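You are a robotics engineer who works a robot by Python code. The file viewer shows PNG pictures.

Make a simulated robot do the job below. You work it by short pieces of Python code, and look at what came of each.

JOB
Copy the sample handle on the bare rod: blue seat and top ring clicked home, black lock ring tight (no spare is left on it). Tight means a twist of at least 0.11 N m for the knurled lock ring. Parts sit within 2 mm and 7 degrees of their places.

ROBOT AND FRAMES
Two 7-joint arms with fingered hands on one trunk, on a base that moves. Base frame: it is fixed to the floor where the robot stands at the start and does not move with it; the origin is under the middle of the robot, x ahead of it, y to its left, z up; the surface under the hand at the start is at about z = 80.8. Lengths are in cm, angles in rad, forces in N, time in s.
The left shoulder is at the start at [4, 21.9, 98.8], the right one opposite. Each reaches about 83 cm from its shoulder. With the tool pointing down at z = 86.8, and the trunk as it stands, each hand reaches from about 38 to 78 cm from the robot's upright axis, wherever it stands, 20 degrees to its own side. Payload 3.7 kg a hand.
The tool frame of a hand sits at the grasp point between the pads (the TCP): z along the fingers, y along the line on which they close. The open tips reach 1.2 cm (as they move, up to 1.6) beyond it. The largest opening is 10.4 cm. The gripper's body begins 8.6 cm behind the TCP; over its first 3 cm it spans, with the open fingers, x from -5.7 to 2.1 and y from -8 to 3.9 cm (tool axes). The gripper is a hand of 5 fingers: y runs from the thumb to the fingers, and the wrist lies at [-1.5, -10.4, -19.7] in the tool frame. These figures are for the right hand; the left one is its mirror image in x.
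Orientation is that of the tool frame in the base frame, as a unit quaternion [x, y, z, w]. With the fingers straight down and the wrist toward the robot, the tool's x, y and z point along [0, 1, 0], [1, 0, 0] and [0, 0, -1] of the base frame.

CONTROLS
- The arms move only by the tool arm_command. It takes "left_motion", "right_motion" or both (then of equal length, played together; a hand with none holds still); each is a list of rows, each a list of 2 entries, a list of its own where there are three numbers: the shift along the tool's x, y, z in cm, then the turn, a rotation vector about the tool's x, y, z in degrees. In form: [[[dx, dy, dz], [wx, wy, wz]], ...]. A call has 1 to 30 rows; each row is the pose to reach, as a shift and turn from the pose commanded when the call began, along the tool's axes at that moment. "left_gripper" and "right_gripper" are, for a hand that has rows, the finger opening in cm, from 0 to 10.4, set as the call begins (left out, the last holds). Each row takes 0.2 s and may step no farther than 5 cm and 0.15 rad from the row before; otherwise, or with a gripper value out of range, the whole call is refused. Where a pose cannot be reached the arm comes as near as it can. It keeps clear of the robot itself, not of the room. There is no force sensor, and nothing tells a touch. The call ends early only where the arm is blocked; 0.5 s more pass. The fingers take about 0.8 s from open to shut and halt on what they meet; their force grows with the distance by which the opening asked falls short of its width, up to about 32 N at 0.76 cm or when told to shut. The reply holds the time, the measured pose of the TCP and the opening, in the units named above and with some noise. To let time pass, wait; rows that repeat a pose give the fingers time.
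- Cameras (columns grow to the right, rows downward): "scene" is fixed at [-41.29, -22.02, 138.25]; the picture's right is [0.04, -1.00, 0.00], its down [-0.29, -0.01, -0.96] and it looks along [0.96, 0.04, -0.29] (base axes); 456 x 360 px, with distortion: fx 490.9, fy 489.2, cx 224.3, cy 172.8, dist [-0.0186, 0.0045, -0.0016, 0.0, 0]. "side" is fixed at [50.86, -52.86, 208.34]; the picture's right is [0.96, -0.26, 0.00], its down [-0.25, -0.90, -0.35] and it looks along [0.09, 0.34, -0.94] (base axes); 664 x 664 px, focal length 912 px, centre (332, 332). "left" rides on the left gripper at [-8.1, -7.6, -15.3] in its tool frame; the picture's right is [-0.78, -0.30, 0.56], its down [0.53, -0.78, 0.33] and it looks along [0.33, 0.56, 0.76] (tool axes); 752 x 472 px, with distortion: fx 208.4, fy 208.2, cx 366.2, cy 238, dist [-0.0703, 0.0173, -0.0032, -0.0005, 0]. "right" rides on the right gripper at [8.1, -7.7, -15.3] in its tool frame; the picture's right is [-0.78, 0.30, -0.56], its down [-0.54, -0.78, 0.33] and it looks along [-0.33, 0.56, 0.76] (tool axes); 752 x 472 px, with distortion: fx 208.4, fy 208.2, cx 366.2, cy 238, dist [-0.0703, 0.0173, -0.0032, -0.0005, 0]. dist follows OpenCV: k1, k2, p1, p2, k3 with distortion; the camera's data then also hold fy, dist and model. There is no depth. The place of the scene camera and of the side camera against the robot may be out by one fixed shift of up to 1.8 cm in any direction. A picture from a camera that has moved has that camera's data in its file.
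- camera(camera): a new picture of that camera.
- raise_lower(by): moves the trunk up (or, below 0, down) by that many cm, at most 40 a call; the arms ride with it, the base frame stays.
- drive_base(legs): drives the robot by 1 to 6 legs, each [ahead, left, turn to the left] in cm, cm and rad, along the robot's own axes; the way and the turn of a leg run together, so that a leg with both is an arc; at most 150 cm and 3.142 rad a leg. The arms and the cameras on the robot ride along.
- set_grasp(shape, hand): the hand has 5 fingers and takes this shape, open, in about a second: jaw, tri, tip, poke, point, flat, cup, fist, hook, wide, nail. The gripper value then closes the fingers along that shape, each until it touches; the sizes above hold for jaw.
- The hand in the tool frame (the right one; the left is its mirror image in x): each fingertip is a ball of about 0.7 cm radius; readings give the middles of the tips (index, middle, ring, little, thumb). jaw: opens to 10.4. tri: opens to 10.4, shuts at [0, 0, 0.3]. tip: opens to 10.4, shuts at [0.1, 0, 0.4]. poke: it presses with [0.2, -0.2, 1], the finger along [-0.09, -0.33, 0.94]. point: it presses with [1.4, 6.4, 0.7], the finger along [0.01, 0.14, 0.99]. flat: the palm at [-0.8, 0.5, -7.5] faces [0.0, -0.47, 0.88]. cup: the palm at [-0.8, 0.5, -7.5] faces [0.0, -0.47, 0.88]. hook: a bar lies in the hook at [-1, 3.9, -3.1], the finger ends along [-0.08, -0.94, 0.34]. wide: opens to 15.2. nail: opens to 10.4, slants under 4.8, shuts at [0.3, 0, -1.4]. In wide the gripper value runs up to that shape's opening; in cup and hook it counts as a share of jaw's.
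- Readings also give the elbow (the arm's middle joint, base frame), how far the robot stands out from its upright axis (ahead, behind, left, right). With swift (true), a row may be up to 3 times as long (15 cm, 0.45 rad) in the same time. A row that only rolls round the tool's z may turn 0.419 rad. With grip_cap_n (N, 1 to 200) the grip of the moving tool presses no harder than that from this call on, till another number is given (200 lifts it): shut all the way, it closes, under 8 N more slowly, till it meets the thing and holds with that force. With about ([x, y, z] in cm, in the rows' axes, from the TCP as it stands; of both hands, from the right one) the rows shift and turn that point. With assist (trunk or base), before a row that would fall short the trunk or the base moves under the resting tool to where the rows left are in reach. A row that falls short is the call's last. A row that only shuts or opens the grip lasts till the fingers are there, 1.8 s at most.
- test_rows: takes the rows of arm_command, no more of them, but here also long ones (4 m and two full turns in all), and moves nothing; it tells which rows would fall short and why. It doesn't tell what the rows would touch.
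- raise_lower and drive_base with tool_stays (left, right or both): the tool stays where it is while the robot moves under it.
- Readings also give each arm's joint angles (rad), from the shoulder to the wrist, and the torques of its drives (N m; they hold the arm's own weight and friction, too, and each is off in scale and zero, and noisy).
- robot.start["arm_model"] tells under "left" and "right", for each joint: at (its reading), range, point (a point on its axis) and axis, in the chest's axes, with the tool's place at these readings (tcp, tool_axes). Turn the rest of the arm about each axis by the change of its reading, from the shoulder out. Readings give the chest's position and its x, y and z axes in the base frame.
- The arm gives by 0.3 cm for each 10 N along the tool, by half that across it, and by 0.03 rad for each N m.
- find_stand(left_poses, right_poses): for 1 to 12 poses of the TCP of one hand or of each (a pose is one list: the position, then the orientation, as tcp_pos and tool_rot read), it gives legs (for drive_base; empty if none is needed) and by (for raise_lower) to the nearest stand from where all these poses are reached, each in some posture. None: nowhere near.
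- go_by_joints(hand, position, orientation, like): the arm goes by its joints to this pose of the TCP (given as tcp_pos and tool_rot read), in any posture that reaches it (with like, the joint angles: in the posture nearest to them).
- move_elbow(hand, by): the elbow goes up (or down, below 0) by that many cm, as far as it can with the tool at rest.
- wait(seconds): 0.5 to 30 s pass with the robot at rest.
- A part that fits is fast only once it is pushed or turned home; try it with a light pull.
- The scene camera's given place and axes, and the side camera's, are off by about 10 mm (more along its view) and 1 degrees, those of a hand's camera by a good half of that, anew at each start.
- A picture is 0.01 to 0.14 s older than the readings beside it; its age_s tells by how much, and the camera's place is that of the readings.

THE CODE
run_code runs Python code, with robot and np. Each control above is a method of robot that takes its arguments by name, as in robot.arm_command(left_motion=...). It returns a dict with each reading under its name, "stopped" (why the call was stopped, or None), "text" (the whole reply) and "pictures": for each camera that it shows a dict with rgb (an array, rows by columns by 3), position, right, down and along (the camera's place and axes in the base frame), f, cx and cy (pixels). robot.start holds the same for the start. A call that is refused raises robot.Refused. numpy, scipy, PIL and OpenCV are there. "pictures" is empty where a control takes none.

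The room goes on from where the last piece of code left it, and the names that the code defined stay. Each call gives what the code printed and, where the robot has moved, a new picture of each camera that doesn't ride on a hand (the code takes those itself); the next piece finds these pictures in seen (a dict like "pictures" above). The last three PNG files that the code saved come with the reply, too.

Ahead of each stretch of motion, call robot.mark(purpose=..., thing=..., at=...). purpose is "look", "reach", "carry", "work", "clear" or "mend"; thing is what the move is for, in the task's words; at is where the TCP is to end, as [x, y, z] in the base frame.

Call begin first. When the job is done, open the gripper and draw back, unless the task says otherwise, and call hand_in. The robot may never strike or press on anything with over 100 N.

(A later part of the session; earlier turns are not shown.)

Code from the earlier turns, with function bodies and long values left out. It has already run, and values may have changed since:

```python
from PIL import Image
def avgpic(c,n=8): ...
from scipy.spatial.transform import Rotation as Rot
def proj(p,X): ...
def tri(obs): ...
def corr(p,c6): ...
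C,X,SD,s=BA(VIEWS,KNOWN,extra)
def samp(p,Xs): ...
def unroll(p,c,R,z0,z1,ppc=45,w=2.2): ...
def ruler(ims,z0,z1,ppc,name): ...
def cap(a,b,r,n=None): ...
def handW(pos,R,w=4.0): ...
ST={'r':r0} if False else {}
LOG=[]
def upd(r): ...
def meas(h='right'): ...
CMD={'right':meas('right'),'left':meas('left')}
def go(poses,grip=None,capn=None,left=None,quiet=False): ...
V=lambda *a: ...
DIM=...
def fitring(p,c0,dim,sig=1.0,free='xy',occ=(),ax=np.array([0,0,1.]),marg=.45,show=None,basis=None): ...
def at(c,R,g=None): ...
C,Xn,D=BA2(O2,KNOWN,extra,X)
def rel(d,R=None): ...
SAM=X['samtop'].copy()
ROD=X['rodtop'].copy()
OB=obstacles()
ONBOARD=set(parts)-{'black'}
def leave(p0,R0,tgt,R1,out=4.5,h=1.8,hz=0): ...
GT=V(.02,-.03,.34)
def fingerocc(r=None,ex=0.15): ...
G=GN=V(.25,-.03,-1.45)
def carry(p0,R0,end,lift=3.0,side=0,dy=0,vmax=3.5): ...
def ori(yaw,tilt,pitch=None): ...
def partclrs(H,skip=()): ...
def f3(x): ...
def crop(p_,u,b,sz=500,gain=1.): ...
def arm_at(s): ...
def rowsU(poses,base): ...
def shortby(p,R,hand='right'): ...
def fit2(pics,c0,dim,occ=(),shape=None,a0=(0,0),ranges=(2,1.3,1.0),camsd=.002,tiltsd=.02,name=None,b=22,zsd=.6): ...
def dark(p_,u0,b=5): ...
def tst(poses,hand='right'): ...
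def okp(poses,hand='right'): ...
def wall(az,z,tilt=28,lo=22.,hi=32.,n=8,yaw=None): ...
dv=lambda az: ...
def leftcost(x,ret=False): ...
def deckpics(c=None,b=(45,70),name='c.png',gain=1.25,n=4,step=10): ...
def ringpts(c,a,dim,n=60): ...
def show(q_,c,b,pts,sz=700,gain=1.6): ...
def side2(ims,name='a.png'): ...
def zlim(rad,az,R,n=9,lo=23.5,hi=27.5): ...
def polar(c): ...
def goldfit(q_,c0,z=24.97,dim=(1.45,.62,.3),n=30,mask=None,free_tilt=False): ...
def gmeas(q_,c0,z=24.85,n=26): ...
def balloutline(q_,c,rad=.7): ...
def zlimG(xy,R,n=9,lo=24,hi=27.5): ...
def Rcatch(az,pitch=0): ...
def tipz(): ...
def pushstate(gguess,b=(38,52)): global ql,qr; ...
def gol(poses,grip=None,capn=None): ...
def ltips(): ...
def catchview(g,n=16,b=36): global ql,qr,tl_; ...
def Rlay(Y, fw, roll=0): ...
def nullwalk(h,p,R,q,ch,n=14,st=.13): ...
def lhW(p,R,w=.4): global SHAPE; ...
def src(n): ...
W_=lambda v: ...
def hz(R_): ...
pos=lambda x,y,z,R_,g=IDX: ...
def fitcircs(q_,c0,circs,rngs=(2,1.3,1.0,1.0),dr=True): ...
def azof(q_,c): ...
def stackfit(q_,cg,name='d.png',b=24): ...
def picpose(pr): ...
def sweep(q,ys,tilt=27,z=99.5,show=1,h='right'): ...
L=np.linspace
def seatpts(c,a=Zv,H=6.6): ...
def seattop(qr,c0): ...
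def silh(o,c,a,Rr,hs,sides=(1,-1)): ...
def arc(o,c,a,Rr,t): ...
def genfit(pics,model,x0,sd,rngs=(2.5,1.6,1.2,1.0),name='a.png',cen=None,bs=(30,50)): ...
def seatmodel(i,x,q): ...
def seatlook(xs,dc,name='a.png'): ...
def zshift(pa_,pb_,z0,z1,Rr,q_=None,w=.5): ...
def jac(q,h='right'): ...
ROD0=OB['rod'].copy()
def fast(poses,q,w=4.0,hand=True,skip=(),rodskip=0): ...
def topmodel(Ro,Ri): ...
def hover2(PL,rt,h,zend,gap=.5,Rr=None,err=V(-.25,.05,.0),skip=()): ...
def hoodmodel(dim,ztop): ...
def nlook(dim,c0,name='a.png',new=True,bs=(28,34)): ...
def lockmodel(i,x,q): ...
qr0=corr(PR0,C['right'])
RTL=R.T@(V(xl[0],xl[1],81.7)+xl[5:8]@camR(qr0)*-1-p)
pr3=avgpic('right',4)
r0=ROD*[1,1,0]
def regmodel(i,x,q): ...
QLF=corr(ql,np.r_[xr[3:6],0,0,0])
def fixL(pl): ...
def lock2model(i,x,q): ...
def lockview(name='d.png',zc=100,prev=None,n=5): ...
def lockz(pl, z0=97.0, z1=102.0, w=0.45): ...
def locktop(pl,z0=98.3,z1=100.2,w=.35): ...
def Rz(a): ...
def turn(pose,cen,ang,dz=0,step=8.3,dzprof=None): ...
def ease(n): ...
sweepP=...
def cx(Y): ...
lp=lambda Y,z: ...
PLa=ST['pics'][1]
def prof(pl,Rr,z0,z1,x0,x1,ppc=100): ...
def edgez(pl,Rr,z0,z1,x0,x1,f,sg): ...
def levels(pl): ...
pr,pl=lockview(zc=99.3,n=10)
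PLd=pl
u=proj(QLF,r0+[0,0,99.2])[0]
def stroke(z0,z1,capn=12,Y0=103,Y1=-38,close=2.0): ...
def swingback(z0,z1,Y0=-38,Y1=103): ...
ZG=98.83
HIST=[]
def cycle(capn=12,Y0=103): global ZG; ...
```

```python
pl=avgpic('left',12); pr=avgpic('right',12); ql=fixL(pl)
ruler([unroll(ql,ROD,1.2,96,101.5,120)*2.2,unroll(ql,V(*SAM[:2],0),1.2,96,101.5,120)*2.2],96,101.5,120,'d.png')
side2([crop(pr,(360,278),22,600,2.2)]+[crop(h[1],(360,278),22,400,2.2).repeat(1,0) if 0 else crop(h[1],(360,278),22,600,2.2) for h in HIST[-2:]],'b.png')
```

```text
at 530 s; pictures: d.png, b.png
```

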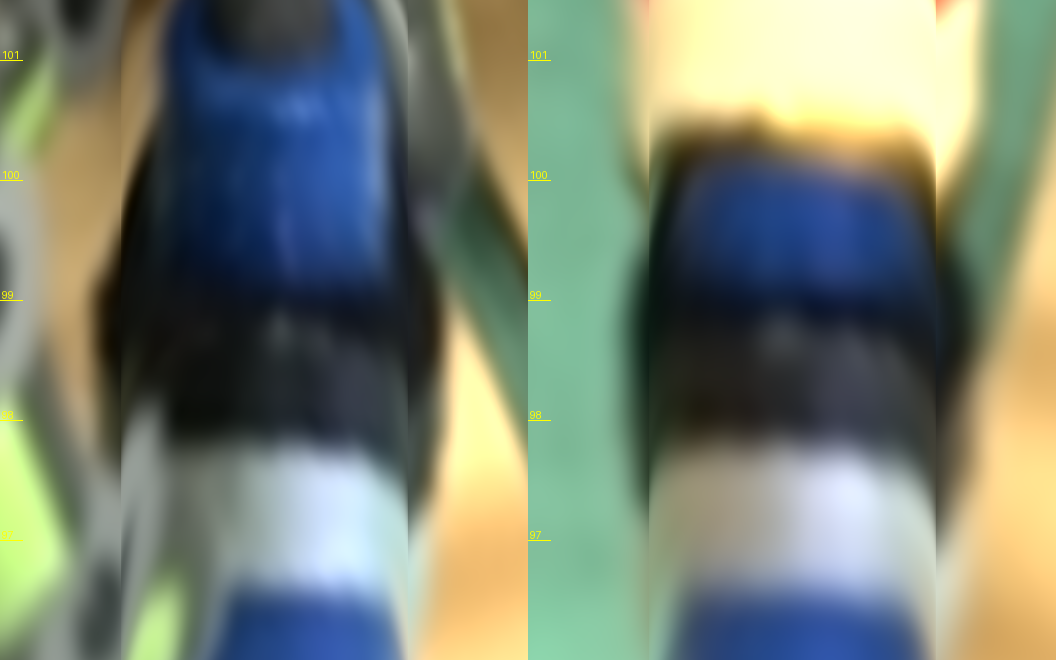

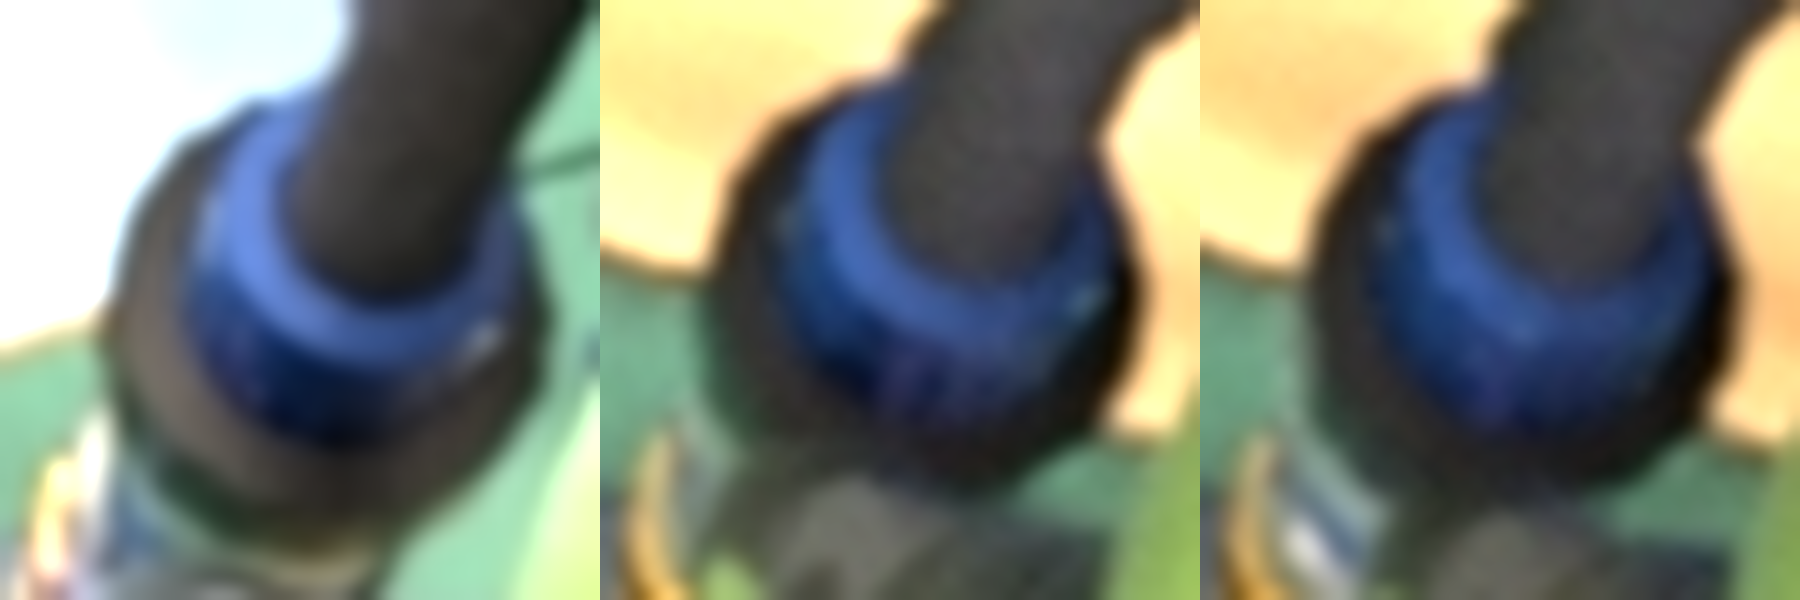

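```python
from scipy.ndimage import map_coordinates
def outline(q_,c,angs,r0_=1.2,r1_=1.75):
    rs=np.arange(r0_,r1_,.01); Pn=c+np.stack([np.cos(angs)[:,None]*rs,np.sin(angs)[:,None]*rs,np.zeros((len(angs),len(rs)))],-1)
    uv=proj(q_,Pn.reshape(-1,3)); im=np.asarray(q_['rgb'],float).mean(2)
    v=map_coordinates(im,[uv[:,1],uv[:,0]],order=3).reshape(len(angs),len(rs)); g=np.gradient(v,axis=1); w=np.clip(g-.4*g.max(1,keepdims=True),0,None)
    return (w*rs).sum(1)/(w.sum(1)+1e-9),g.max(1)
def phase(q_,c,sectors,Ns=(12,),verbose=True):
    angs=np.radians(np.concatenate([np.arange(a,b,1.5) for a,b in sectors])); c=c.copy()
    for it in range(3):
        rr_,w=outline(q_,c,angs); A=np.c_[np.ones(len(angs)),np.cos(angs),np.sin(angs)]; s=np.linalg.lstsq(np.r_[A,[[3,0,0]]],np.r_[rr_-1.46,0],rcond=None)[0]; c[:2]+=s[1:]
    rr_,w=outline(q_,c,angs); out={}; sec=np.concatenate([np.full(len(np.arange(a,b,1.5)),i) for i,(a,b) in enumerate(sectors)])
    for N in Ns:
        B=[np.cos(N*angs),np.sin(N*angs)]
        for i in range(len(sectors)):
            t=(angs-angs[sec==i].mean())*(sec==i); B+=[(sec==i)*1.,t,t*t]
        B=np.array(B).T; s=np.linalg.lstsq(B,rr_,rcond=None)[0]
        out[N]=(round(float(np.hypot(s[0],s[1])),4),round(float(np.degrees(np.arctan2(s[1],s[0]))/N%(360/N)),1),round(float(np.std(rr_-B@s)),4))
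    return out
qr=corr(pr,C['right']); c=r0+[0,0,98.88]
cq=fitring(qr,c,(1.46,1.0,.1),.7,'xy',occ=[(r0+[0,0,99],r0+[0,0,108],1.0)])[0]; print(cq-c)
Y=103; print(phase(qr,c,[(Y+25,Y+110),(Y-135,Y-50)],Ns=range(8,21)))
angs=np.radians(np.arange(0,360,10)); Image.fromarray(show(qr,c,22,c+1.46*np.c_[np.cos(np.radians(np.r_[Y+25:Y+110:5,Y-135:Y-50:5])),np.sin(np.radians(np.r_[Y+25:Y+110:5,Y-135:Y-50:5])),np.zeros(34)],700,1.8)).save('b.png')
```

```text
[ 0.001 -0.001  0.   ]
{8: (0.0047, 11.5, 0.0123), 9: (0.0058, 14.2, 0.0122), 10: (0.0035, 6.0, 0.0125), 11: (0.0061, 6.1, 0.0121), 12: (0.003, 5.3, 0.0126), 13: (0.0081, 4.6, 0.0115), 14: (0.006, 10.6, 0.0121), 15: (0.0048, 4.8, 0.0123), 16: (0.0119, 10.3, 0.0098), 17: (0.0035, 13.8, 0.0125), 18: (0.0088, 8.9, 0.0111), 19: (0.0073, 12.3, 0.0117), 20: (0.0014, 5.3, 0.0127)}
at 530 s; pictures: a.png, b.png
```

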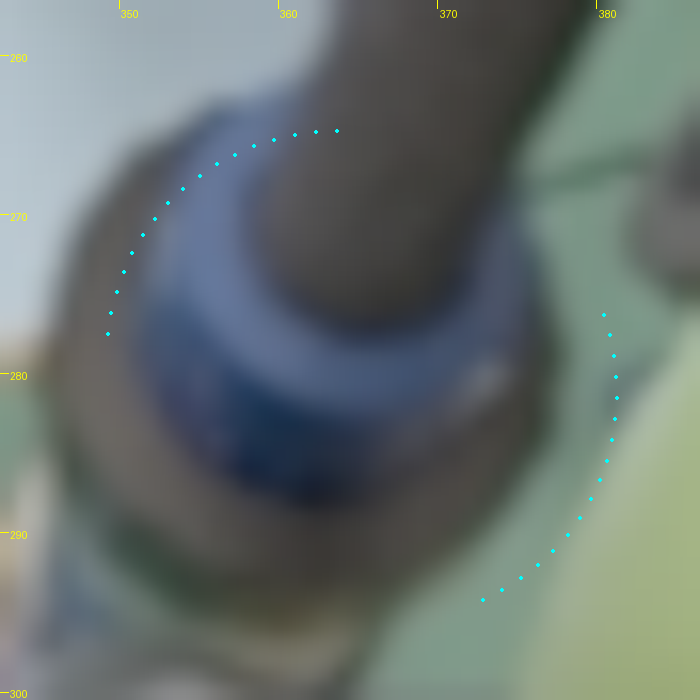

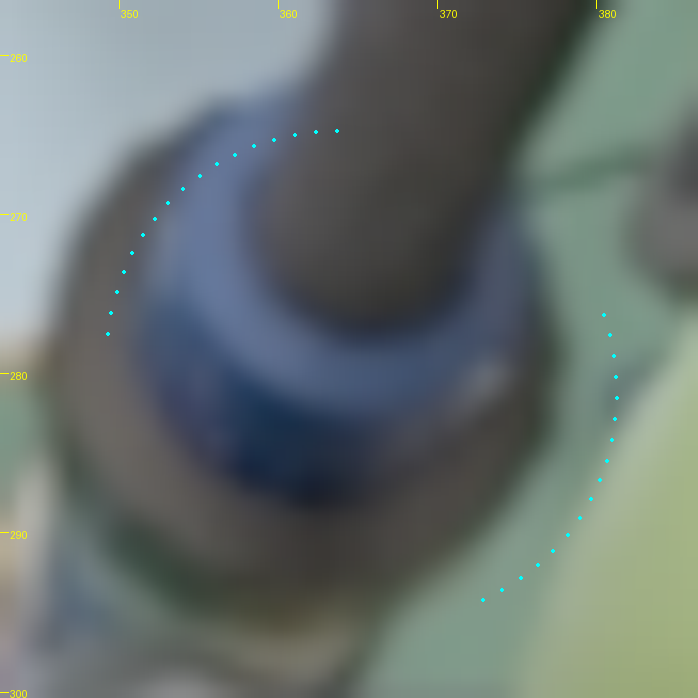

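```python
ex,ey=hz(CMD['right'][1]); c=r0+[0,0,98.88]+ex*.33
print({k:v for k,v in phase(qr,c,[(Y+50,Y+112),(Y-150,Y-72)],Ns=range(9,19)).items()})
print({k:v for k,v in phase(qr0,V(76.46,1.85,81.68),[(2+15,2+112),(2-62,2-18)],Ns=range(9,19)).items()})
q3=corr(pr3,C['right']); p_,R_=picpose(pr3); print({k:v for k,v in phase(q3,p_+R_@RTL,[(2+15,2+112),(2-62,2-18)],Ns=range(9,19)).items()})
def polarim(q_,c,gain=2):
    angs=np.radians(np.arange(0,360,.25)); rs=np.arange(1.9,.9,-.005); Pn=c+np.stack([np.cos(angs)[None]*rs[:,None],np.sin(angs)[None]*rs[:,None],np.zeros((len(rs),len(angs)))],-1)
    return np.clip(samp(q_,Pn)*gain,0,255).astype(np.uint8)
Image.fromarray(np.concatenate([polarim(qr,c),polarim(qr0,V(76.46,1.85,81.68)),polarim(q3,p_+R_@RTL)],0)).save('b.png')
```

```text
{9: (0.0077, 8.1, 0.0211), 10: (0.0054, 0.9, 0.0214), 11: (0.0049, 19.9, 0.0215), 12: (0.0064, 14.9, 0.0213), 13: (0.0106, 16.6, 0.0205), 14: (0.0134, 11.4, 0.0197), 15: (0.0043, 14.0, 0.0215), 16: (0.0069, 7.9, 0.0212), 17: (0.005, 19.8, 0.0214), 18: (0.0065, 18.8, 0.0212)}
{9: (0.0132, 9.5, 0.0459), 10: (0.0251, 4.2, 0.0435), 11: (0.026, 1.5, 0.0431), 12: (0.0304, 27.6, 0.0418), 13: (0.0318, 23.8, 0.0413), 14: (0.0163, 18.5, 0.0452), 15: (0.028, 12.3, 0.0425), 16: (0.0353, 10.2, 0.0399), 17: (0.0243, 8.0, 0.0435), 18: (0.017, 3.6, 0.0452)}
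{9: (0.0089, 31.3, 0.0125), 10: (0.0067, 29.3, 0.0131), 11: (0.002, 17.8, 0.0137), 12: (0.0027, 12.6, 0.0136), 13: (0.0047, 4.3, 0.0133), 14: (0.0088, 4.7, 0.0123), 15: (0.0081, 8.1, 0.0125), 16: (0.0105, 11.7, 0.0117), 17: (0.0092, 12.6, 0.0122), 18: (0.0013, 7.5, 0.0137)}
at 530 s; pictures: b.png
```

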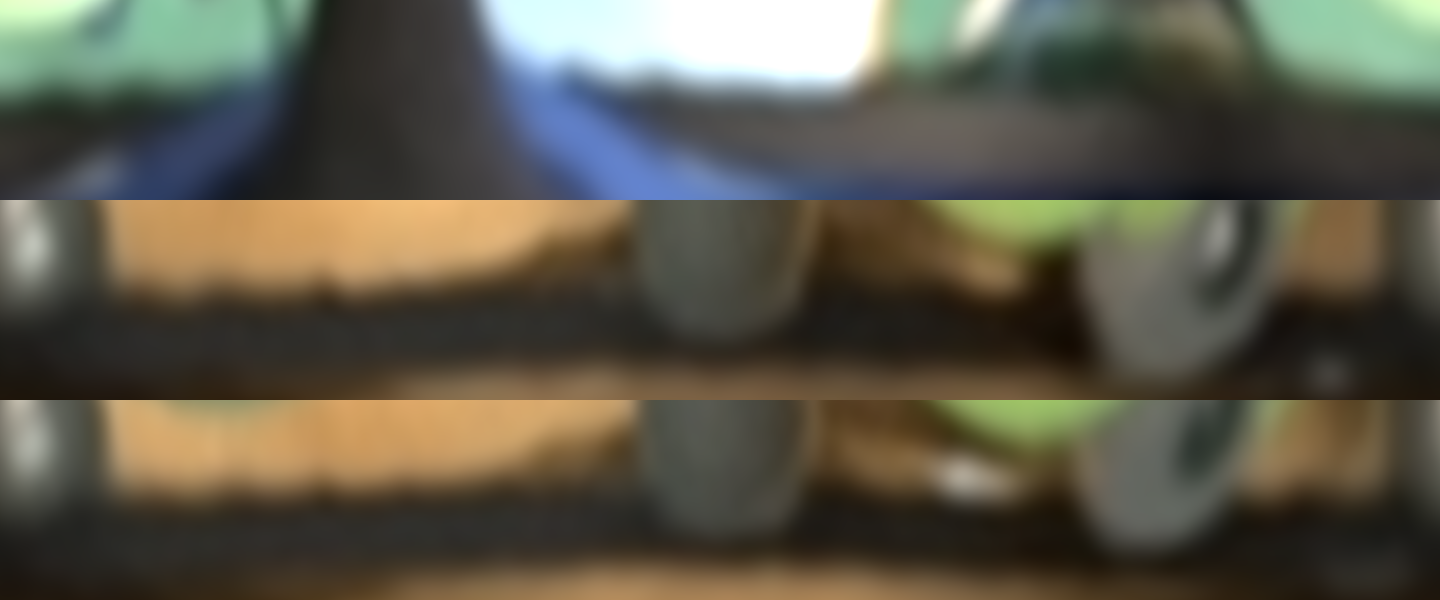

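```python
side2([crop(h[1],(360,286),36,450,1.9) for h in HIST[-4:]],'b.png')
ends=[l for l in LOG[-14:] if l['right_gripper_width']<3]
for l in ends: print(l['clock'],l['right_fingertips'][0],l['right_fingertips'][4],l['right_gripper_width'],l['right_joint torques'])
```

```text
466.5 [0.17, 1.71, 0.32] [0.06, -1.98, 0.34] 2.47 [11.37, 2.07, 4.5, -1.59, -0.58, -0.79, -0.02]
476.0 [0.08, 1.69, 0.41] [0.06, -2.07, 0.31] 2.32 [10.4, 0.22, 4.62, -0.83, -0.26, -0.18, -0.01]
486.0 [0.0, 1.66, 0.4] [0.0, -1.95, 0.25] 2.44 [10.59, 0.84, 4.66, -0.92, 0.01, -0.6, -0.12]
495.6 [0.0, 1.7, 0.32] [-0.02, -1.97, 0.17] 2.6 [10.7, 0.71, 4.43, -0.21, -0.2, -0.59, -0.13]
505.3 [0.14, 1.75, 0.39] [0.12, -2.04, 0.3] 2.5 [11.1, 0.79, 5.12, -0.96, -0.41, -0.54, -0.05]
515.0 [-0.02, 1.66, 0.28] [0.12, -1.93, 0.28] 2.53 [11.1, 0.51, 4.6, -0.72, -0.34, -0.4, -0.11]
525.0 [0.14, 1.82, 0.38] [-0.37, -1.98, 0.28] 2.35 [10.15, 0.29, 3.9, -0.96, 0.17, -0.5, 0.07]
at 530 s; pictures: b.png
```

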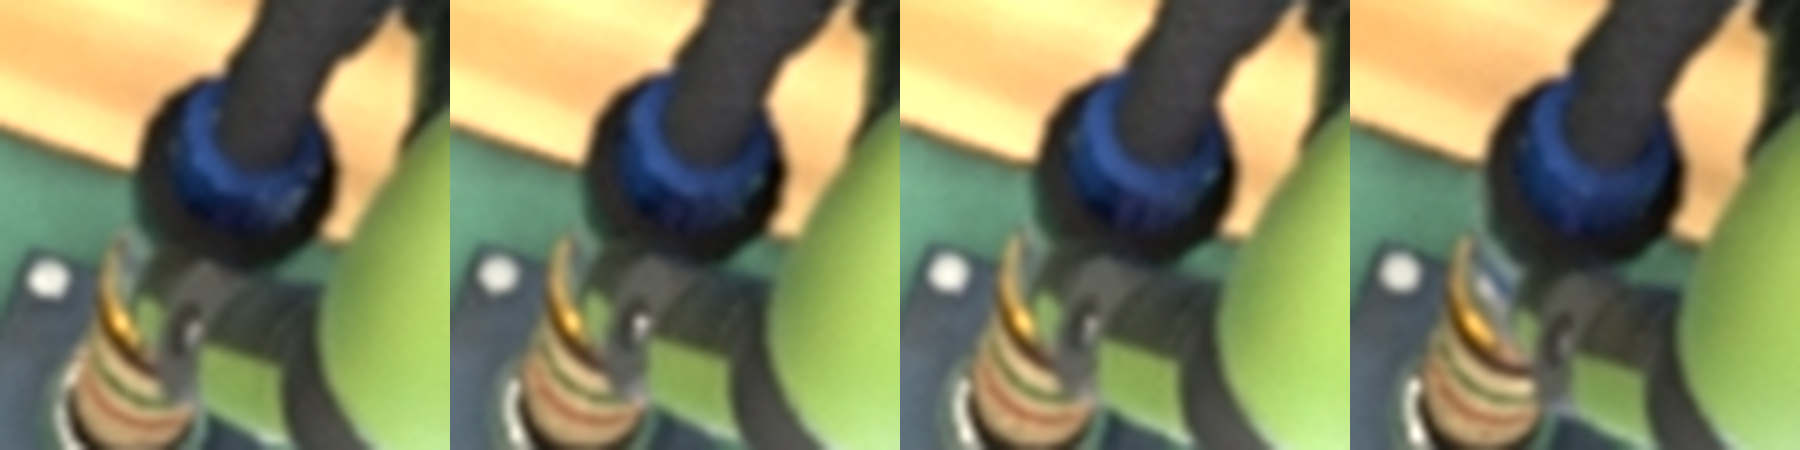

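```python
pl0=HIST[-1][0]
P=[lp(103,ZG)]+sweepP(103,43,ZG,ZG-.03,step=8.3)
r=go(P,grip=2.0,capn=14.5); print(r['right_fingertips'][0],r['right_fingertips'][4])
pr=avgpic('right',4); pl=avgpic('left',8); print(levels(pl))
side2([crop(HIST[-2][1],(360,286),36,600,1.9),crop(pr,(360,286),36,600,1.9),crop(pl,u,28,600,2.2)],'b.png')
q=np.array(r['right_joint angles']); print(np.round(jac(q),2))
```

```text
t 533.2 stop None tcp [57.32 -0.66 98.8 ] err [ 0.12  -0.321  0.016] rot [ 0.32 -0.47 -0.01] w 2.33 elbow [45.96, -41.86, 122.34] chest z 112.13
   q [1.976, 0.616, -1.915, 1.997, 1.759, -0.592, 0.73] tq [12.6, -3.95, 6.9, 1.7, 1.06, 1.19, 0.28] tips [0.05, 1.61, 0.3] [-0.47, -1.83, 0.23]
[0.05, 1.61, 0.3] [-0.47, -1.83, 0.23]
{'seat': 100.666, 'lock': 98.823, 'hoodtop': 97.804, 'hoodbot': 96.622}
[[ 0.13  0.22 -0.   -0.45 -0.13  0.03 -0.01]
 [-0.   -0.28  0.22  0.06  0.04  0.17  0.03]
 [ 0.36  0.1   0.39 -0.11  0.02  0.14  0.02]
 [ 0.    0.4   0.75 -0.19  0.27  0.96  0.23]
 [-1.    0.   -0.58  0.28  0.94 -0.26  0.65]
 [-0.   -0.92  0.32  0.94 -0.22  0.07 -0.72]]
at 533 s; pictures: scene, side, b.png
```

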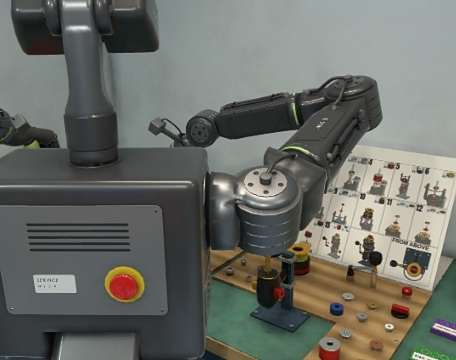

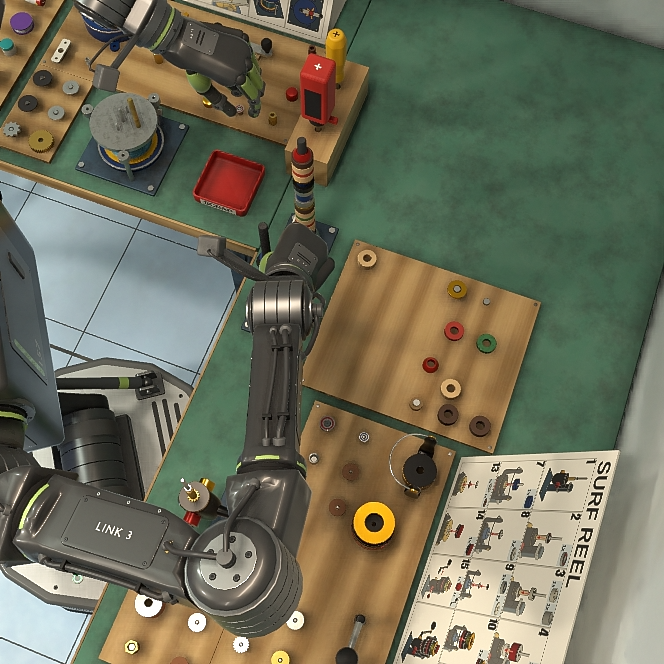

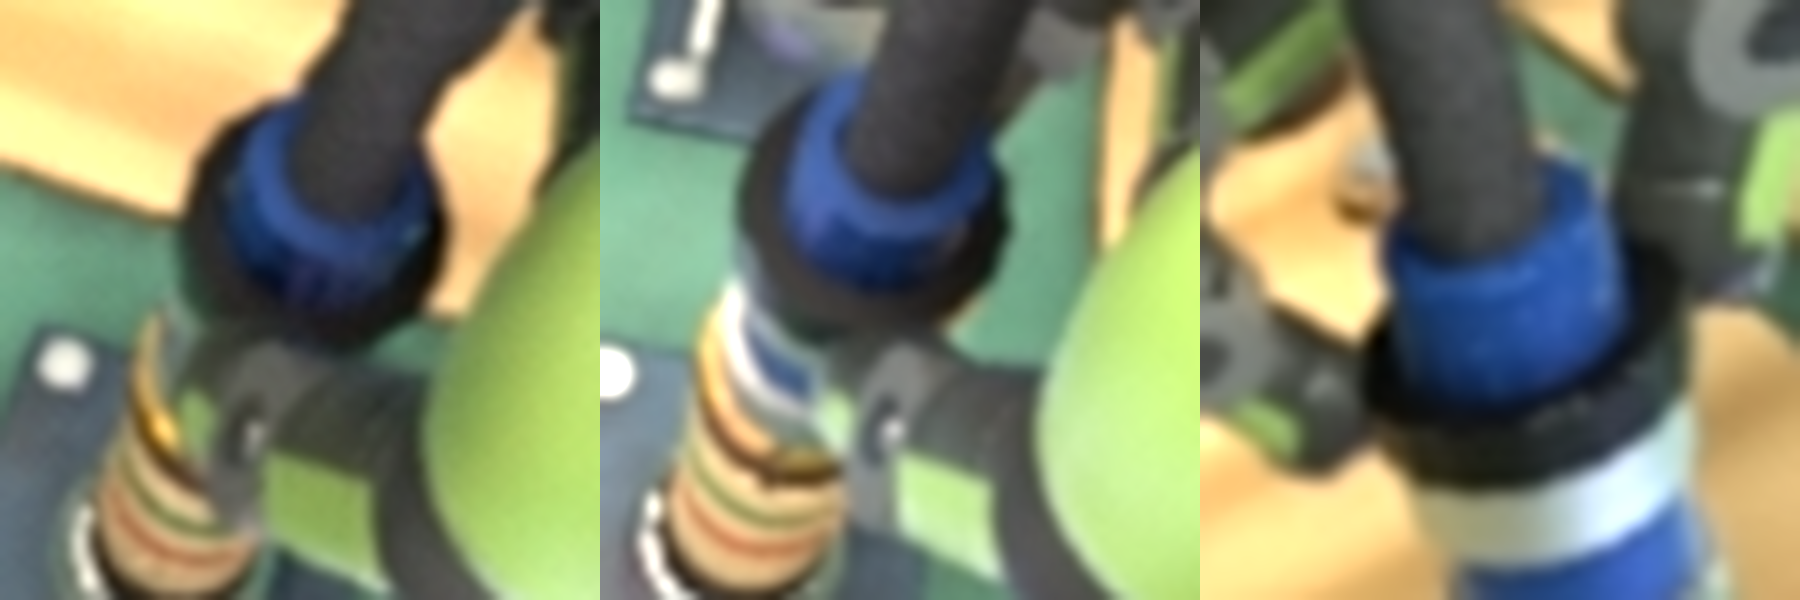

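```python
for l in LOG:
    if 160<l['clock']<262:
        t=np.array(l['right_fingertips']); p_=np.array(l['right_tcp_pos']); R_=Rot.from_quat(l['right_tool_rot']).as_matrix(); ex_,ey_=hz(R_)
        if t[4][2]>-.9: print(l['clock'],np.round(p_+R_@t[[0,4]].mean(0),2),'w',l['right_gripper_width'],'gap %.2f'%np.linalg.norm(t[0]-t[4]),t[0],t[4],'tilt %.0f'%np.degrees(np.arcsin(R_[2,0])),'yaw %.0f'%np.degrees(np.arctan2(ey_[1],ey_[0])),'pitch %.1f'%np.degrees(np.arcsin(R_[2,1])),l['right_joint torques'][0])
print(X['gold1'],X.get('gold2'))
```

```text
161.3 [ 69.77 -15.78  83.51] w 3.92 gap 5.51 [0.   2.62 0.41] [ 0.01 -2.89  0.28] tilt 22 yaw -5 pitch -0.2 13.6
162.7 [ 69.84 -15.78  81.68] w 3.91 gap 5.51 [0.   2.62 0.41] [ 0.01 -2.89  0.28] tilt 22 yaw -5 pitch -0.2 12.22
163.8 [ 69.76 -15.63  81.69] w 2.65 gap 3.87 [0.11 1.75 0.4 ] [ 0.1  -2.12  0.28] tilt 22 yaw -5 pitch -0.2 12.93
167.3 [ 56.89  -0.18 110.56] w 2.5 gap 3.94 [0.05 1.82 0.4 ] [ 0.1  -2.12  0.28] tilt 22 yaw -5 pitch 0.0 10.64
168.8 [ 56.65   0.03 110.11] w 2.5 gap 3.81 [0.05 1.82 0.4 ] [ 0.11 -1.99  0.28] tilt 22 yaw -5 pitch 0.0 11.23
169.9 [ 56.84   0.12 109.29] w 2.5 gap 3.81 [0.05 1.82 0.4 ] [ 0.11 -1.99  0.28] tilt 22 yaw -5 pitch -0.0 10.52
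172.8 [56.79  0.05 92.83] w 2.53 gap 3.97 [0.09 1.84 0.4 ] [ 0.06 -2.13  0.3 ] tilt 28 yaw -5 pitch -0.1 12.0
176.6 [ 73.14 -19.24  83.34] w 3.68 gap 5.38 [0.06 2.61 0.41] [-0.02 -2.77  0.32] tilt 2 yaw 15 pitch 1.4 15.33
177.4 [ 73.29 -19.61  81.71] w 3.7 gap 5.38 [0.06 2.61 0.41] [-0.02 -2.77  0.32] tilt 2 yaw 15 pitch 1.4 13.43
178.9 [ 73.23 -19.67  81.73] w 2.25 gap 3.90 [-0.03  1.78  0.36] [-0.03 -2.12  0.3 ] tilt 2 yaw 15 pitch 1.4 13.54
180.6 [ 73.17 -19.29  81.79] w 3.1 gap 4.96 [-0.02  2.37  0.37] [-0.11 -2.59  0.28] tilt 2 yaw 15 pitch 1.4 13.12
182.1 [ 72.81 -19.08  81.69] w 2.33 gap 3.92 [0.1  1.68 0.34] [ 0.03 -2.24  0.31] tilt 2 yaw 15 pitch 1.4 12.97
183.9 [ 72.97 -18.93  83.88] w 2.45 gap 3.92 [0.1  1.68 0.34] [ 0.03 -2.24  0.31] tilt 2 yaw 15 pitch 1.4 14.51
187.8 [ 57.01  -0.22 110.1 ] w 2.25 gap 3.70 [0.05 1.83 0.39] [-0.02 -1.87  0.23] tilt 2 yaw -5 pitch 1.5 11.0
188.7 [ 56.95  -0.3  110.18] w 9.17 gap 11.27 [-0.04  5.54  0.31] [-0.05 -5.73  0.16] tilt 2 yaw -5 pitch 1.5 10.89
197.8 [ 63.99 -19.91  85.24] w 9.55 gap 11.10 [-0.08  5.27  0.32] [ 0.12 -5.83  0.13] tilt -42 yaw 12 pitch -0.2 14.2
201.2 [ 64.67 -22.12  81.74] w 3.68 gap 5.18 [0.01 2.56 0.4 ] [ 0.03 -2.62  0.33] tilt -39 yaw 2 pitch 1.3 13.77
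201.9 [ 64.5  -22.43  81.71] w 3.68 gap 5.24 [0.01 2.56 0.4 ] [-0.25 -2.67  0.38] tilt -39 yaw -2 pitch 1.6 12.37
203.6 [ 64.51 -22.39  81.65] w 2.54 gap 3.72 [0.15 1.81 0.34] [-0.22 -1.89  0.41] tilt -39 yaw -2 pitch 1.6 13.27
206.6 [ 66.34 -13.35  82.73] w 2.12 gap 3.64 [-0.03  1.75  0.36] [ 0.   -1.89  0.28] tilt 22 yaw -3 pitch 1.8 12.73
207.5 [ 66.39 -13.36  82.79] w 9.31 gap 11.43 [-0.01  5.7   0.28] [ 0.02 -5.73  0.21] tilt 22 yaw -3 pitch 1.6 13.14
233.8 [ 76.66 -13.82  83.8 ] w 9.73 gap 11.50 [0.78 5.74 0.21] [ 0.17 -5.74  0.22] tilt 0 yaw 0 pitch 0.0 16.38
236.9 [ 76.88 -13.66  81.52] w 3.66 gap 5.39 [0.86 2.62 0.45] [ 0.03 -2.71  0.39] tilt 0 yaw 0 pitch 0.0 15.38
238.5 [ 76.97 -13.76  81.66] w 2.12 gap 3.23 [0.96 1.66 0.32] [ 0.01 -1.42  0.15] tilt 0 yaw 0 pitch 0.0 15.28
239.9 [ 76.61 -13.79  83.7 ] w 1.98 gap 3.62 [0.85 1.67 0.4 ] [ 0.03 -1.85  0.3 ] tilt 0 yaw 0 pitch 0.0 16.63
240.8 [ 76.63 -14.08  83.72] w 9.32 gap 10.92 [0.17 5.39 0.42] [ 0.15 -5.53  0.23] tilt 0 yaw 0 pitch 0.0 15.97
243.9 [ 75.23 -15.33  82.86] w 3.47 gap 4.96 [0.11 2.41 0.46] [-0.04 -2.55  0.34] tilt 20 yaw -67 pitch -1.2 16.16
245.1 [ 75.86 -15.12  81.69] w 3.44 gap 4.96 [0.11 2.41 0.46] [-0.04 -2.55  0.34] tilt 20 yaw -67 pitch -1.7 14.86
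246.7 [ 75.8  -15.03  81.72] w 2.42 gap 3.84 [0.   1.85 0.37] [ 0.01 -1.99  0.32] tilt 20 yaw -67 pitch -1.3 14.13
249.6 [ 70.89 -12.53  82.98] w 2.39 gap 3.84 [0.   1.85 0.37] [ 0.01 -1.99  0.32] tilt -11 yaw -5 pitch 2.2 15.18
252.1 [ 70.89 -12.53  82.97] w 2.39 gap 3.84 [0.   1.85 0.37] [ 0.01 -1.99  0.32] tilt -11 yaw -5 pitch 2.2 15.08
256.2 [ 56.81  -0.45 109.58] w 2.38 gap 3.84 [0.   1.85 0.37] [ 0.01 -1.99  0.32] tilt -9 yaw -7 pitch 2.6 11.27
256.9 [ 56.63   0.06 109.89] w 2.38 gap 3.84 [0.   1.85 0.37] [ 0.01 -1.99  0.32] tilt -9 yaw -7 pitch 2.5 11.55
258.1 [ 56.56   0.06 109.26] w 2.38 gap 3.84 [0.   1.85 0.37] [ 0.01 -1.99  0.32] tilt -9 yaw -7 pitch 2.5 11.44
259.3 [ 56.69   0.12 108.56] w 1.97 gap 3.16 [0.11 1.49 0.31] [-0.01 -1.67  0.24] tilt -9 yaw -7 pitch 2.6 11.92
260.3 [ 56.67  -0.03 108.59] w 1.71 gap 3.48 [-0.02  1.68  0.45] [ 0.   -1.8   0.32] tilt -9 yaw -7 pitch 2.6 11.53
[84.439 -3.72  81.604] [ 75.925 -14.984  81.56 ]
at 533 s; pictures: none, as the robot has not moved
```

```python
LEVEL=100.45; X['gold1']=V(84.39,-3.71,81.8); X['bolt9']=V(88.3,-6.5,81.6); ONBOARD.add('bolt9')
OB['rod']=np.r_[ROD0,cap([ROD[0],ROD[1],81],[ROD[0],ROD[1],98.5],1.47),cap([ROD[0],ROD[1],94],[ROD[0],ROD[1],99.8],1.0)]
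q0=np.array(ST['r']['right_joint angles'])
for yaw in (-25,-15,-5,5):
    SHAPE='tip'; G=GT
    R1=ori(yaw,22); pb=leave(*CMD['right'],V(84.4,-3.2,83.9),R1,hz=2)
    q1,a=fast(pb,q0,3.9,skip=('gold1',),rodskip=1)
    SHAPE='nail'; G=GN
    g=at(V(84.39,-3.71,81.58),R1); q2,b=fast([g],q1,3.9,skip=('gold1',))
    pc=carry(*g,at(V(*ROD[:2],109.6),ori(28,22))); q3,c_=fast(pc,q2,3,skip=('gold1',))
    print(yaw,a,'\n  ',b,partclrs(handW(*g,3.9),skip=('gold1',)),'\n  ',c_,np.round(q3,2))
SHAPE='tip'; G=GT
```

```text
-25 {'arm': 5.1, 'rod': 3.4, 'hand': 8.0, 'part': 2.2, 'mg': 0.43, 'q6': 0.56, 'er': 0.0, 'ez': 113.8} 
   {'arm': 3.6, 'rod': 13.5, 'hand': 12.3, 'part': 0.23, 'mg': 0.4, 'q6': 0.72, 'er': 0.0, 'ez': 111.1} {'bolt9': 0.23, 'red1': 0.34} 
   {'arm': 4.0, 'rod': 2.5, 'hand': 7.6, 'part': 1.25, 'mg': 0.41, 'q6': 0.74, 'er': 0.0, 'ez': 127.3} [ 2.17  0.59 -1.77  2.02  1.7  -0.83  1.17]
-15 {'arm': 5.1, 'rod': 3.6, 'hand': 8.0, 'part': 2.41, 'mg': 0.42, 'q6': 0.55, 'er': 0.0, 'ez': 113.8} 
   {'arm': 3.5, 'rod': 14.9, 'hand': 12.4, 'part': 0.51, 'mg': 0.4, 'q6': 0.58, 'er': 0.0, 'ez': 111.1} {'bolt9': 0.51, 'red1': 0.52} 
   {'arm': 4.0, 'rod': 2.7, 'hand': 8.2, 'part': 1.42, 'mg': 0.41, 'q6': 0.59, 'er': 0.0, 'ez': 128.1} [ 2.2   0.58 -1.82  2.02  1.72 -0.8   1.16]
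-5 {'arm': 4.9, 'rod': 3.4, 'hand': 8.0, 'part': 2.7, 'mg': 0.43, 'q6': 0.51, 'er': 0.0, 'ez': 113.4} 
   {'arm': 3.3, 'rod': 15.9, 'hand': 12.8, 'part': 0.54, 'mg': 0.4, 'q6': 0.45, 'er': 0.0, 'ez': 110.8} {'bolt9': 0.54, 'red1': 0.69} 
   {'arm': 3.7, 'rod': 2.9, 'hand': 9.2, 'part': 1.35, 'mg': 0.41, 'q6': 0.47, 'er': 0.0, 'ez': 129.1} [ 2.24  0.57 -1.86  2.02  1.75 -0.76  1.15]
5 {'arm': 4.1, 'rod': 3.6, 'hand': 8.0, 'part': 3.06, 'mg': 0.46, 'q6': 0.48, 'er': 0.0, 'ez': 111.9} 
   {'arm': 2.3, 'rod': 15.6, 'hand': 12.5, 'part': 0.09, 'mg': 0.51, 'q6': 0.43, 'er': 0.0, 'ez': 109.3} {'bolt9': 0.09, 'red1': 1.12} 
   {'arm': 2.8, 'rod': 3.1, 'hand': 10.3, 'part': 1.0, 'mg': 0.41, 'q6': 0.44, 'er': 0.0, 'ez': 129.9} [ 2.28  0.56 -1.91  2.02  1.78 -0.73  1.14]
at 533 s; pictures: none, as the robot has not moved
```

```python
R1=ori(-7,22); pb=leave(*CMD['right'],V(84.55,-3.25,83.9),R1,hz=2)
q1,a=fast(pb,q0,3.9,skip=('gold1',),rodskip=1); print(a); assert a['arm']>2.5 and a['part']>.8
robot.mark(purpose='reach',thing='gold ring',at=np.round(at(V(84.39,-3.71,81.58),R1,GN)[0],1).tolist())
r=go([CMD['right']]*2+pb,grip=4.0,capn=30)
r=upd(robot.set_grasp(shape='nail',hand='right')); SHAPE='nail'; G=GN
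qr,ql=deckpics(c=V(85.5,-4.5,81.5),b=(50,20),n=8,gain=1.3); pr,pl=ST['pics']; p,R=picpose(pr)
print(levels(pl),r['clock'])
ruler([unroll(fixL(pl),ROD,1.3,91,102,60)*1.7,unroll(fixL(pl),V(*SAM[:2],0),1.3,91,102,60)*1.7],91,102,60,'d.png')
```

```text
{'arm': 5.0, 'rod': 3.4, 'hand': 8.0, 'part': 2.56, 'mg': 0.42, 'q6': 0.53, 'er': 0.0, 'ez': 113.5}
t 537.6 stop None tcp [84.38 -3.28 84.22] err [-0.182  0.118  0.012] rot [ 0.14 -0.11  0.29] w 3.88 elbow [52.63, -29.58, 112.82] chest z 112.39
   q [1.613, 0.192, -2.059, 1.061, 1.272, -0.565, 1.45] tq [18.22, -0.99, 4.44, -1.15, -0.41, 0.48, 0.0] tips [0.04, 2.7, 0.32] [-0.03, -2.77, 0.25]
{'seat': 100.813, 'lock': 99.001, 'hoodtop': 97.959, 'hoodbot': 96.79} 538.5
at 546 s; pictures: scene, side, c.png, d.png
```

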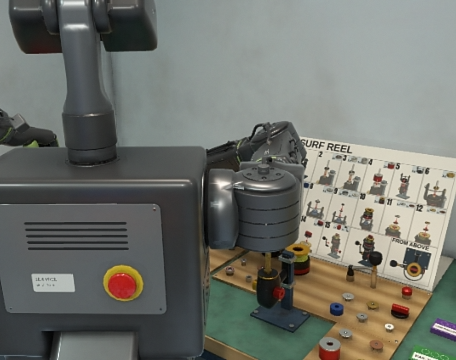

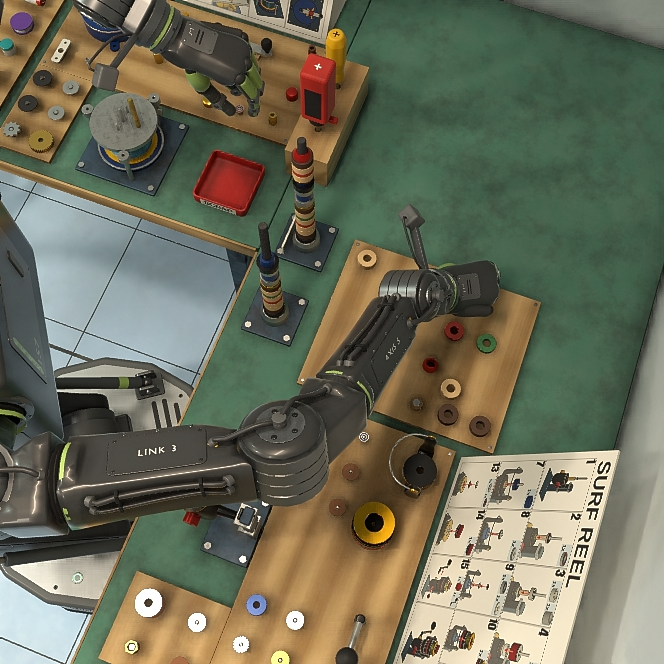

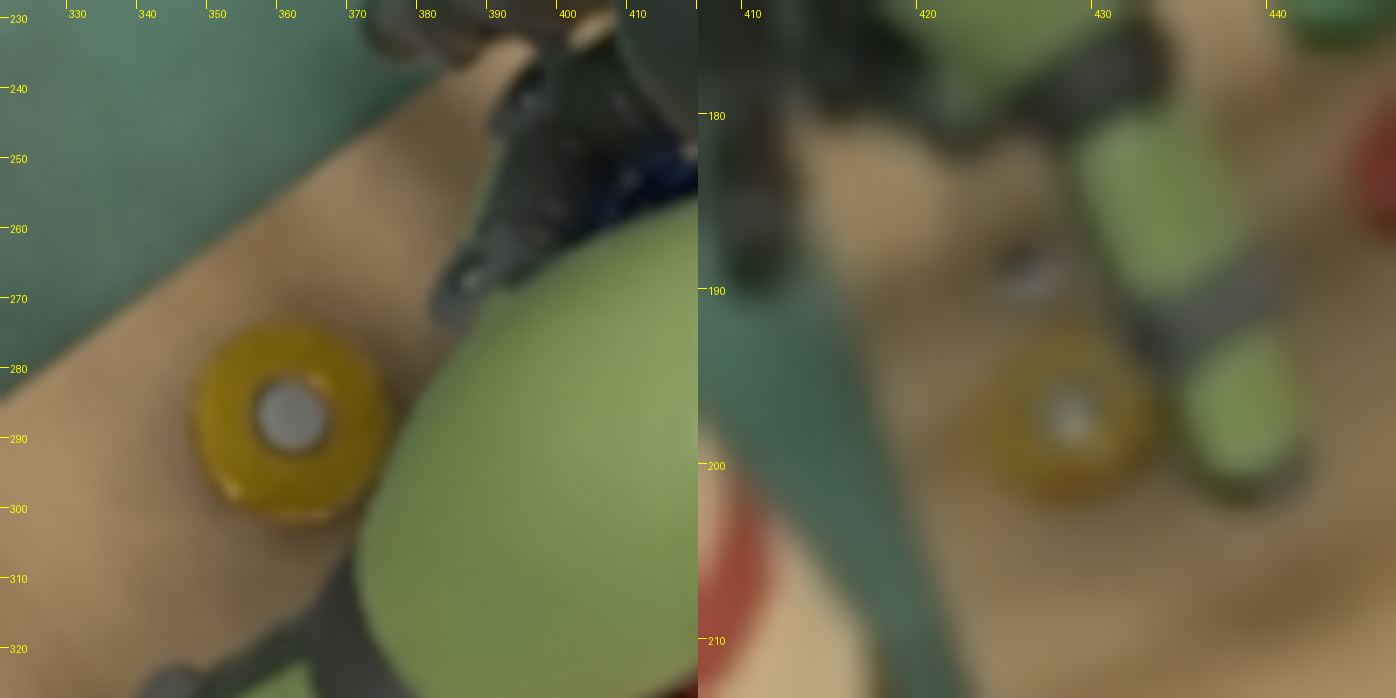

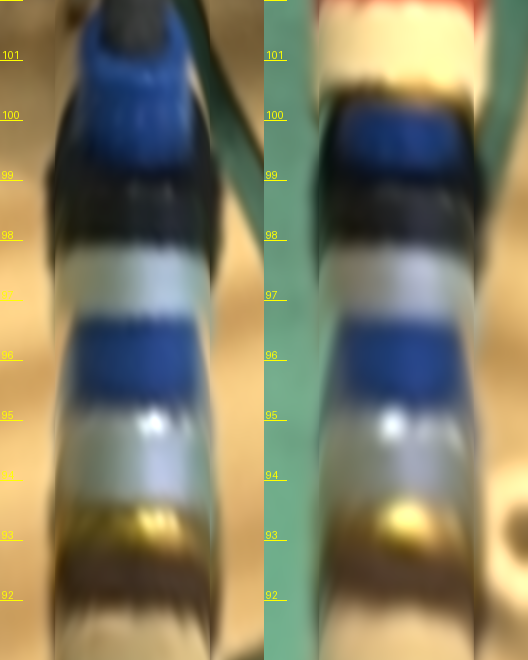

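```python
cg=fitring(qr,V(84.39,-3.71,81.75),DIM['gold'],.7,'xy',occ=fingerocc())[0]
ps=corr(avgpic('side',2),C['side'])
print(cg,tri([(qr,np.array([362.2,287.])),(fixL(pl),np.array([428.7,197.3]))]),tri([(qr,np.array([362.2,287.])),(ql,np.array([428.7,197.3]))]))
ex,ey=hz(R); a=p+R@V(.21,-.08,-1.45); d=cg-a; d[2]=82.05-a[2]; print(d)
r=go([rel([0,0,0]),rel(d*[.3,.3,.1]),rel(d*[.7,.7,.35]),rel(d*[1,1,.7]),rel(d*[1,1,.93]),rel(d)],grip=3.7,capn=30)
qr,ql=deckpics(c=cg,b=(34,18),n=8,gain=1.5); pr,pl=ST['pics']; p,R=picpose(pr)
def goldtop(q_,c0,show_=None):
    az=azof(q_,c0); c1=fitring(q_,c0,DIM['gold'],.7,'xy',occ=fingerocc(ex=.05),marg=.15)[0]
    xg,pg=fitcircs(q_,c1,[(0,1.41,az+np.pi+L(-.9,1.6,30),1),(-.2,1.43,az+L(-1.5,-.5,14),1),(0,.62,az+L(-1,1,12),0)])
    if show_: Image.fromarray(show(q_,c1,24,pg,700,1.6)).save(show_)
    return V(xg[0],xg[1],c0[2])
cg2=goldtop(qr,cg,'b.png'); a=p+R@V(.21,-.08,-1.45); print(cg2,'rel tips',(cg2-a)@ex,(cg2-a)@ey,a,tipz())
```

```text
[84.312 -3.707 81.75 ] (array([84.293, -3.683, 81.68 ]), [array([-0.2, -0.2]), array([ 0.1, -0. ])]) (array([84.354, -3.642, 81.603]), [array([-0.6, -0.6]), array([ 0.3, -0.2])])
[ 0.199 -0.101 -3.523]
t 551.5 stop None tcp [84.7  -3.32 80.8 ] err [-0.061  0.179  0.115] rot [ 0.11 -0.28  0.34] w 3.68 elbow [52.35, -28.34, 110.11] chest z 112.39
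   q [1.532, 0.168, -2.059, 0.988, 1.232, -0.522, 1.449] tq [17.73, -1.18, 4.67, -1.32, -0.35, 0.37, 0.04] tips [0.18, 2.61, -1.37] [0.1, -2.54, -1.45]
[84.524 -3.731 81.75 ] rel tips -0.024133820364174798 0.052808371426854114 [84.474 -3.7   82.022] 82.15893030074984
at 552 s; pictures: scene, side, c.png, a.png, b.png
```

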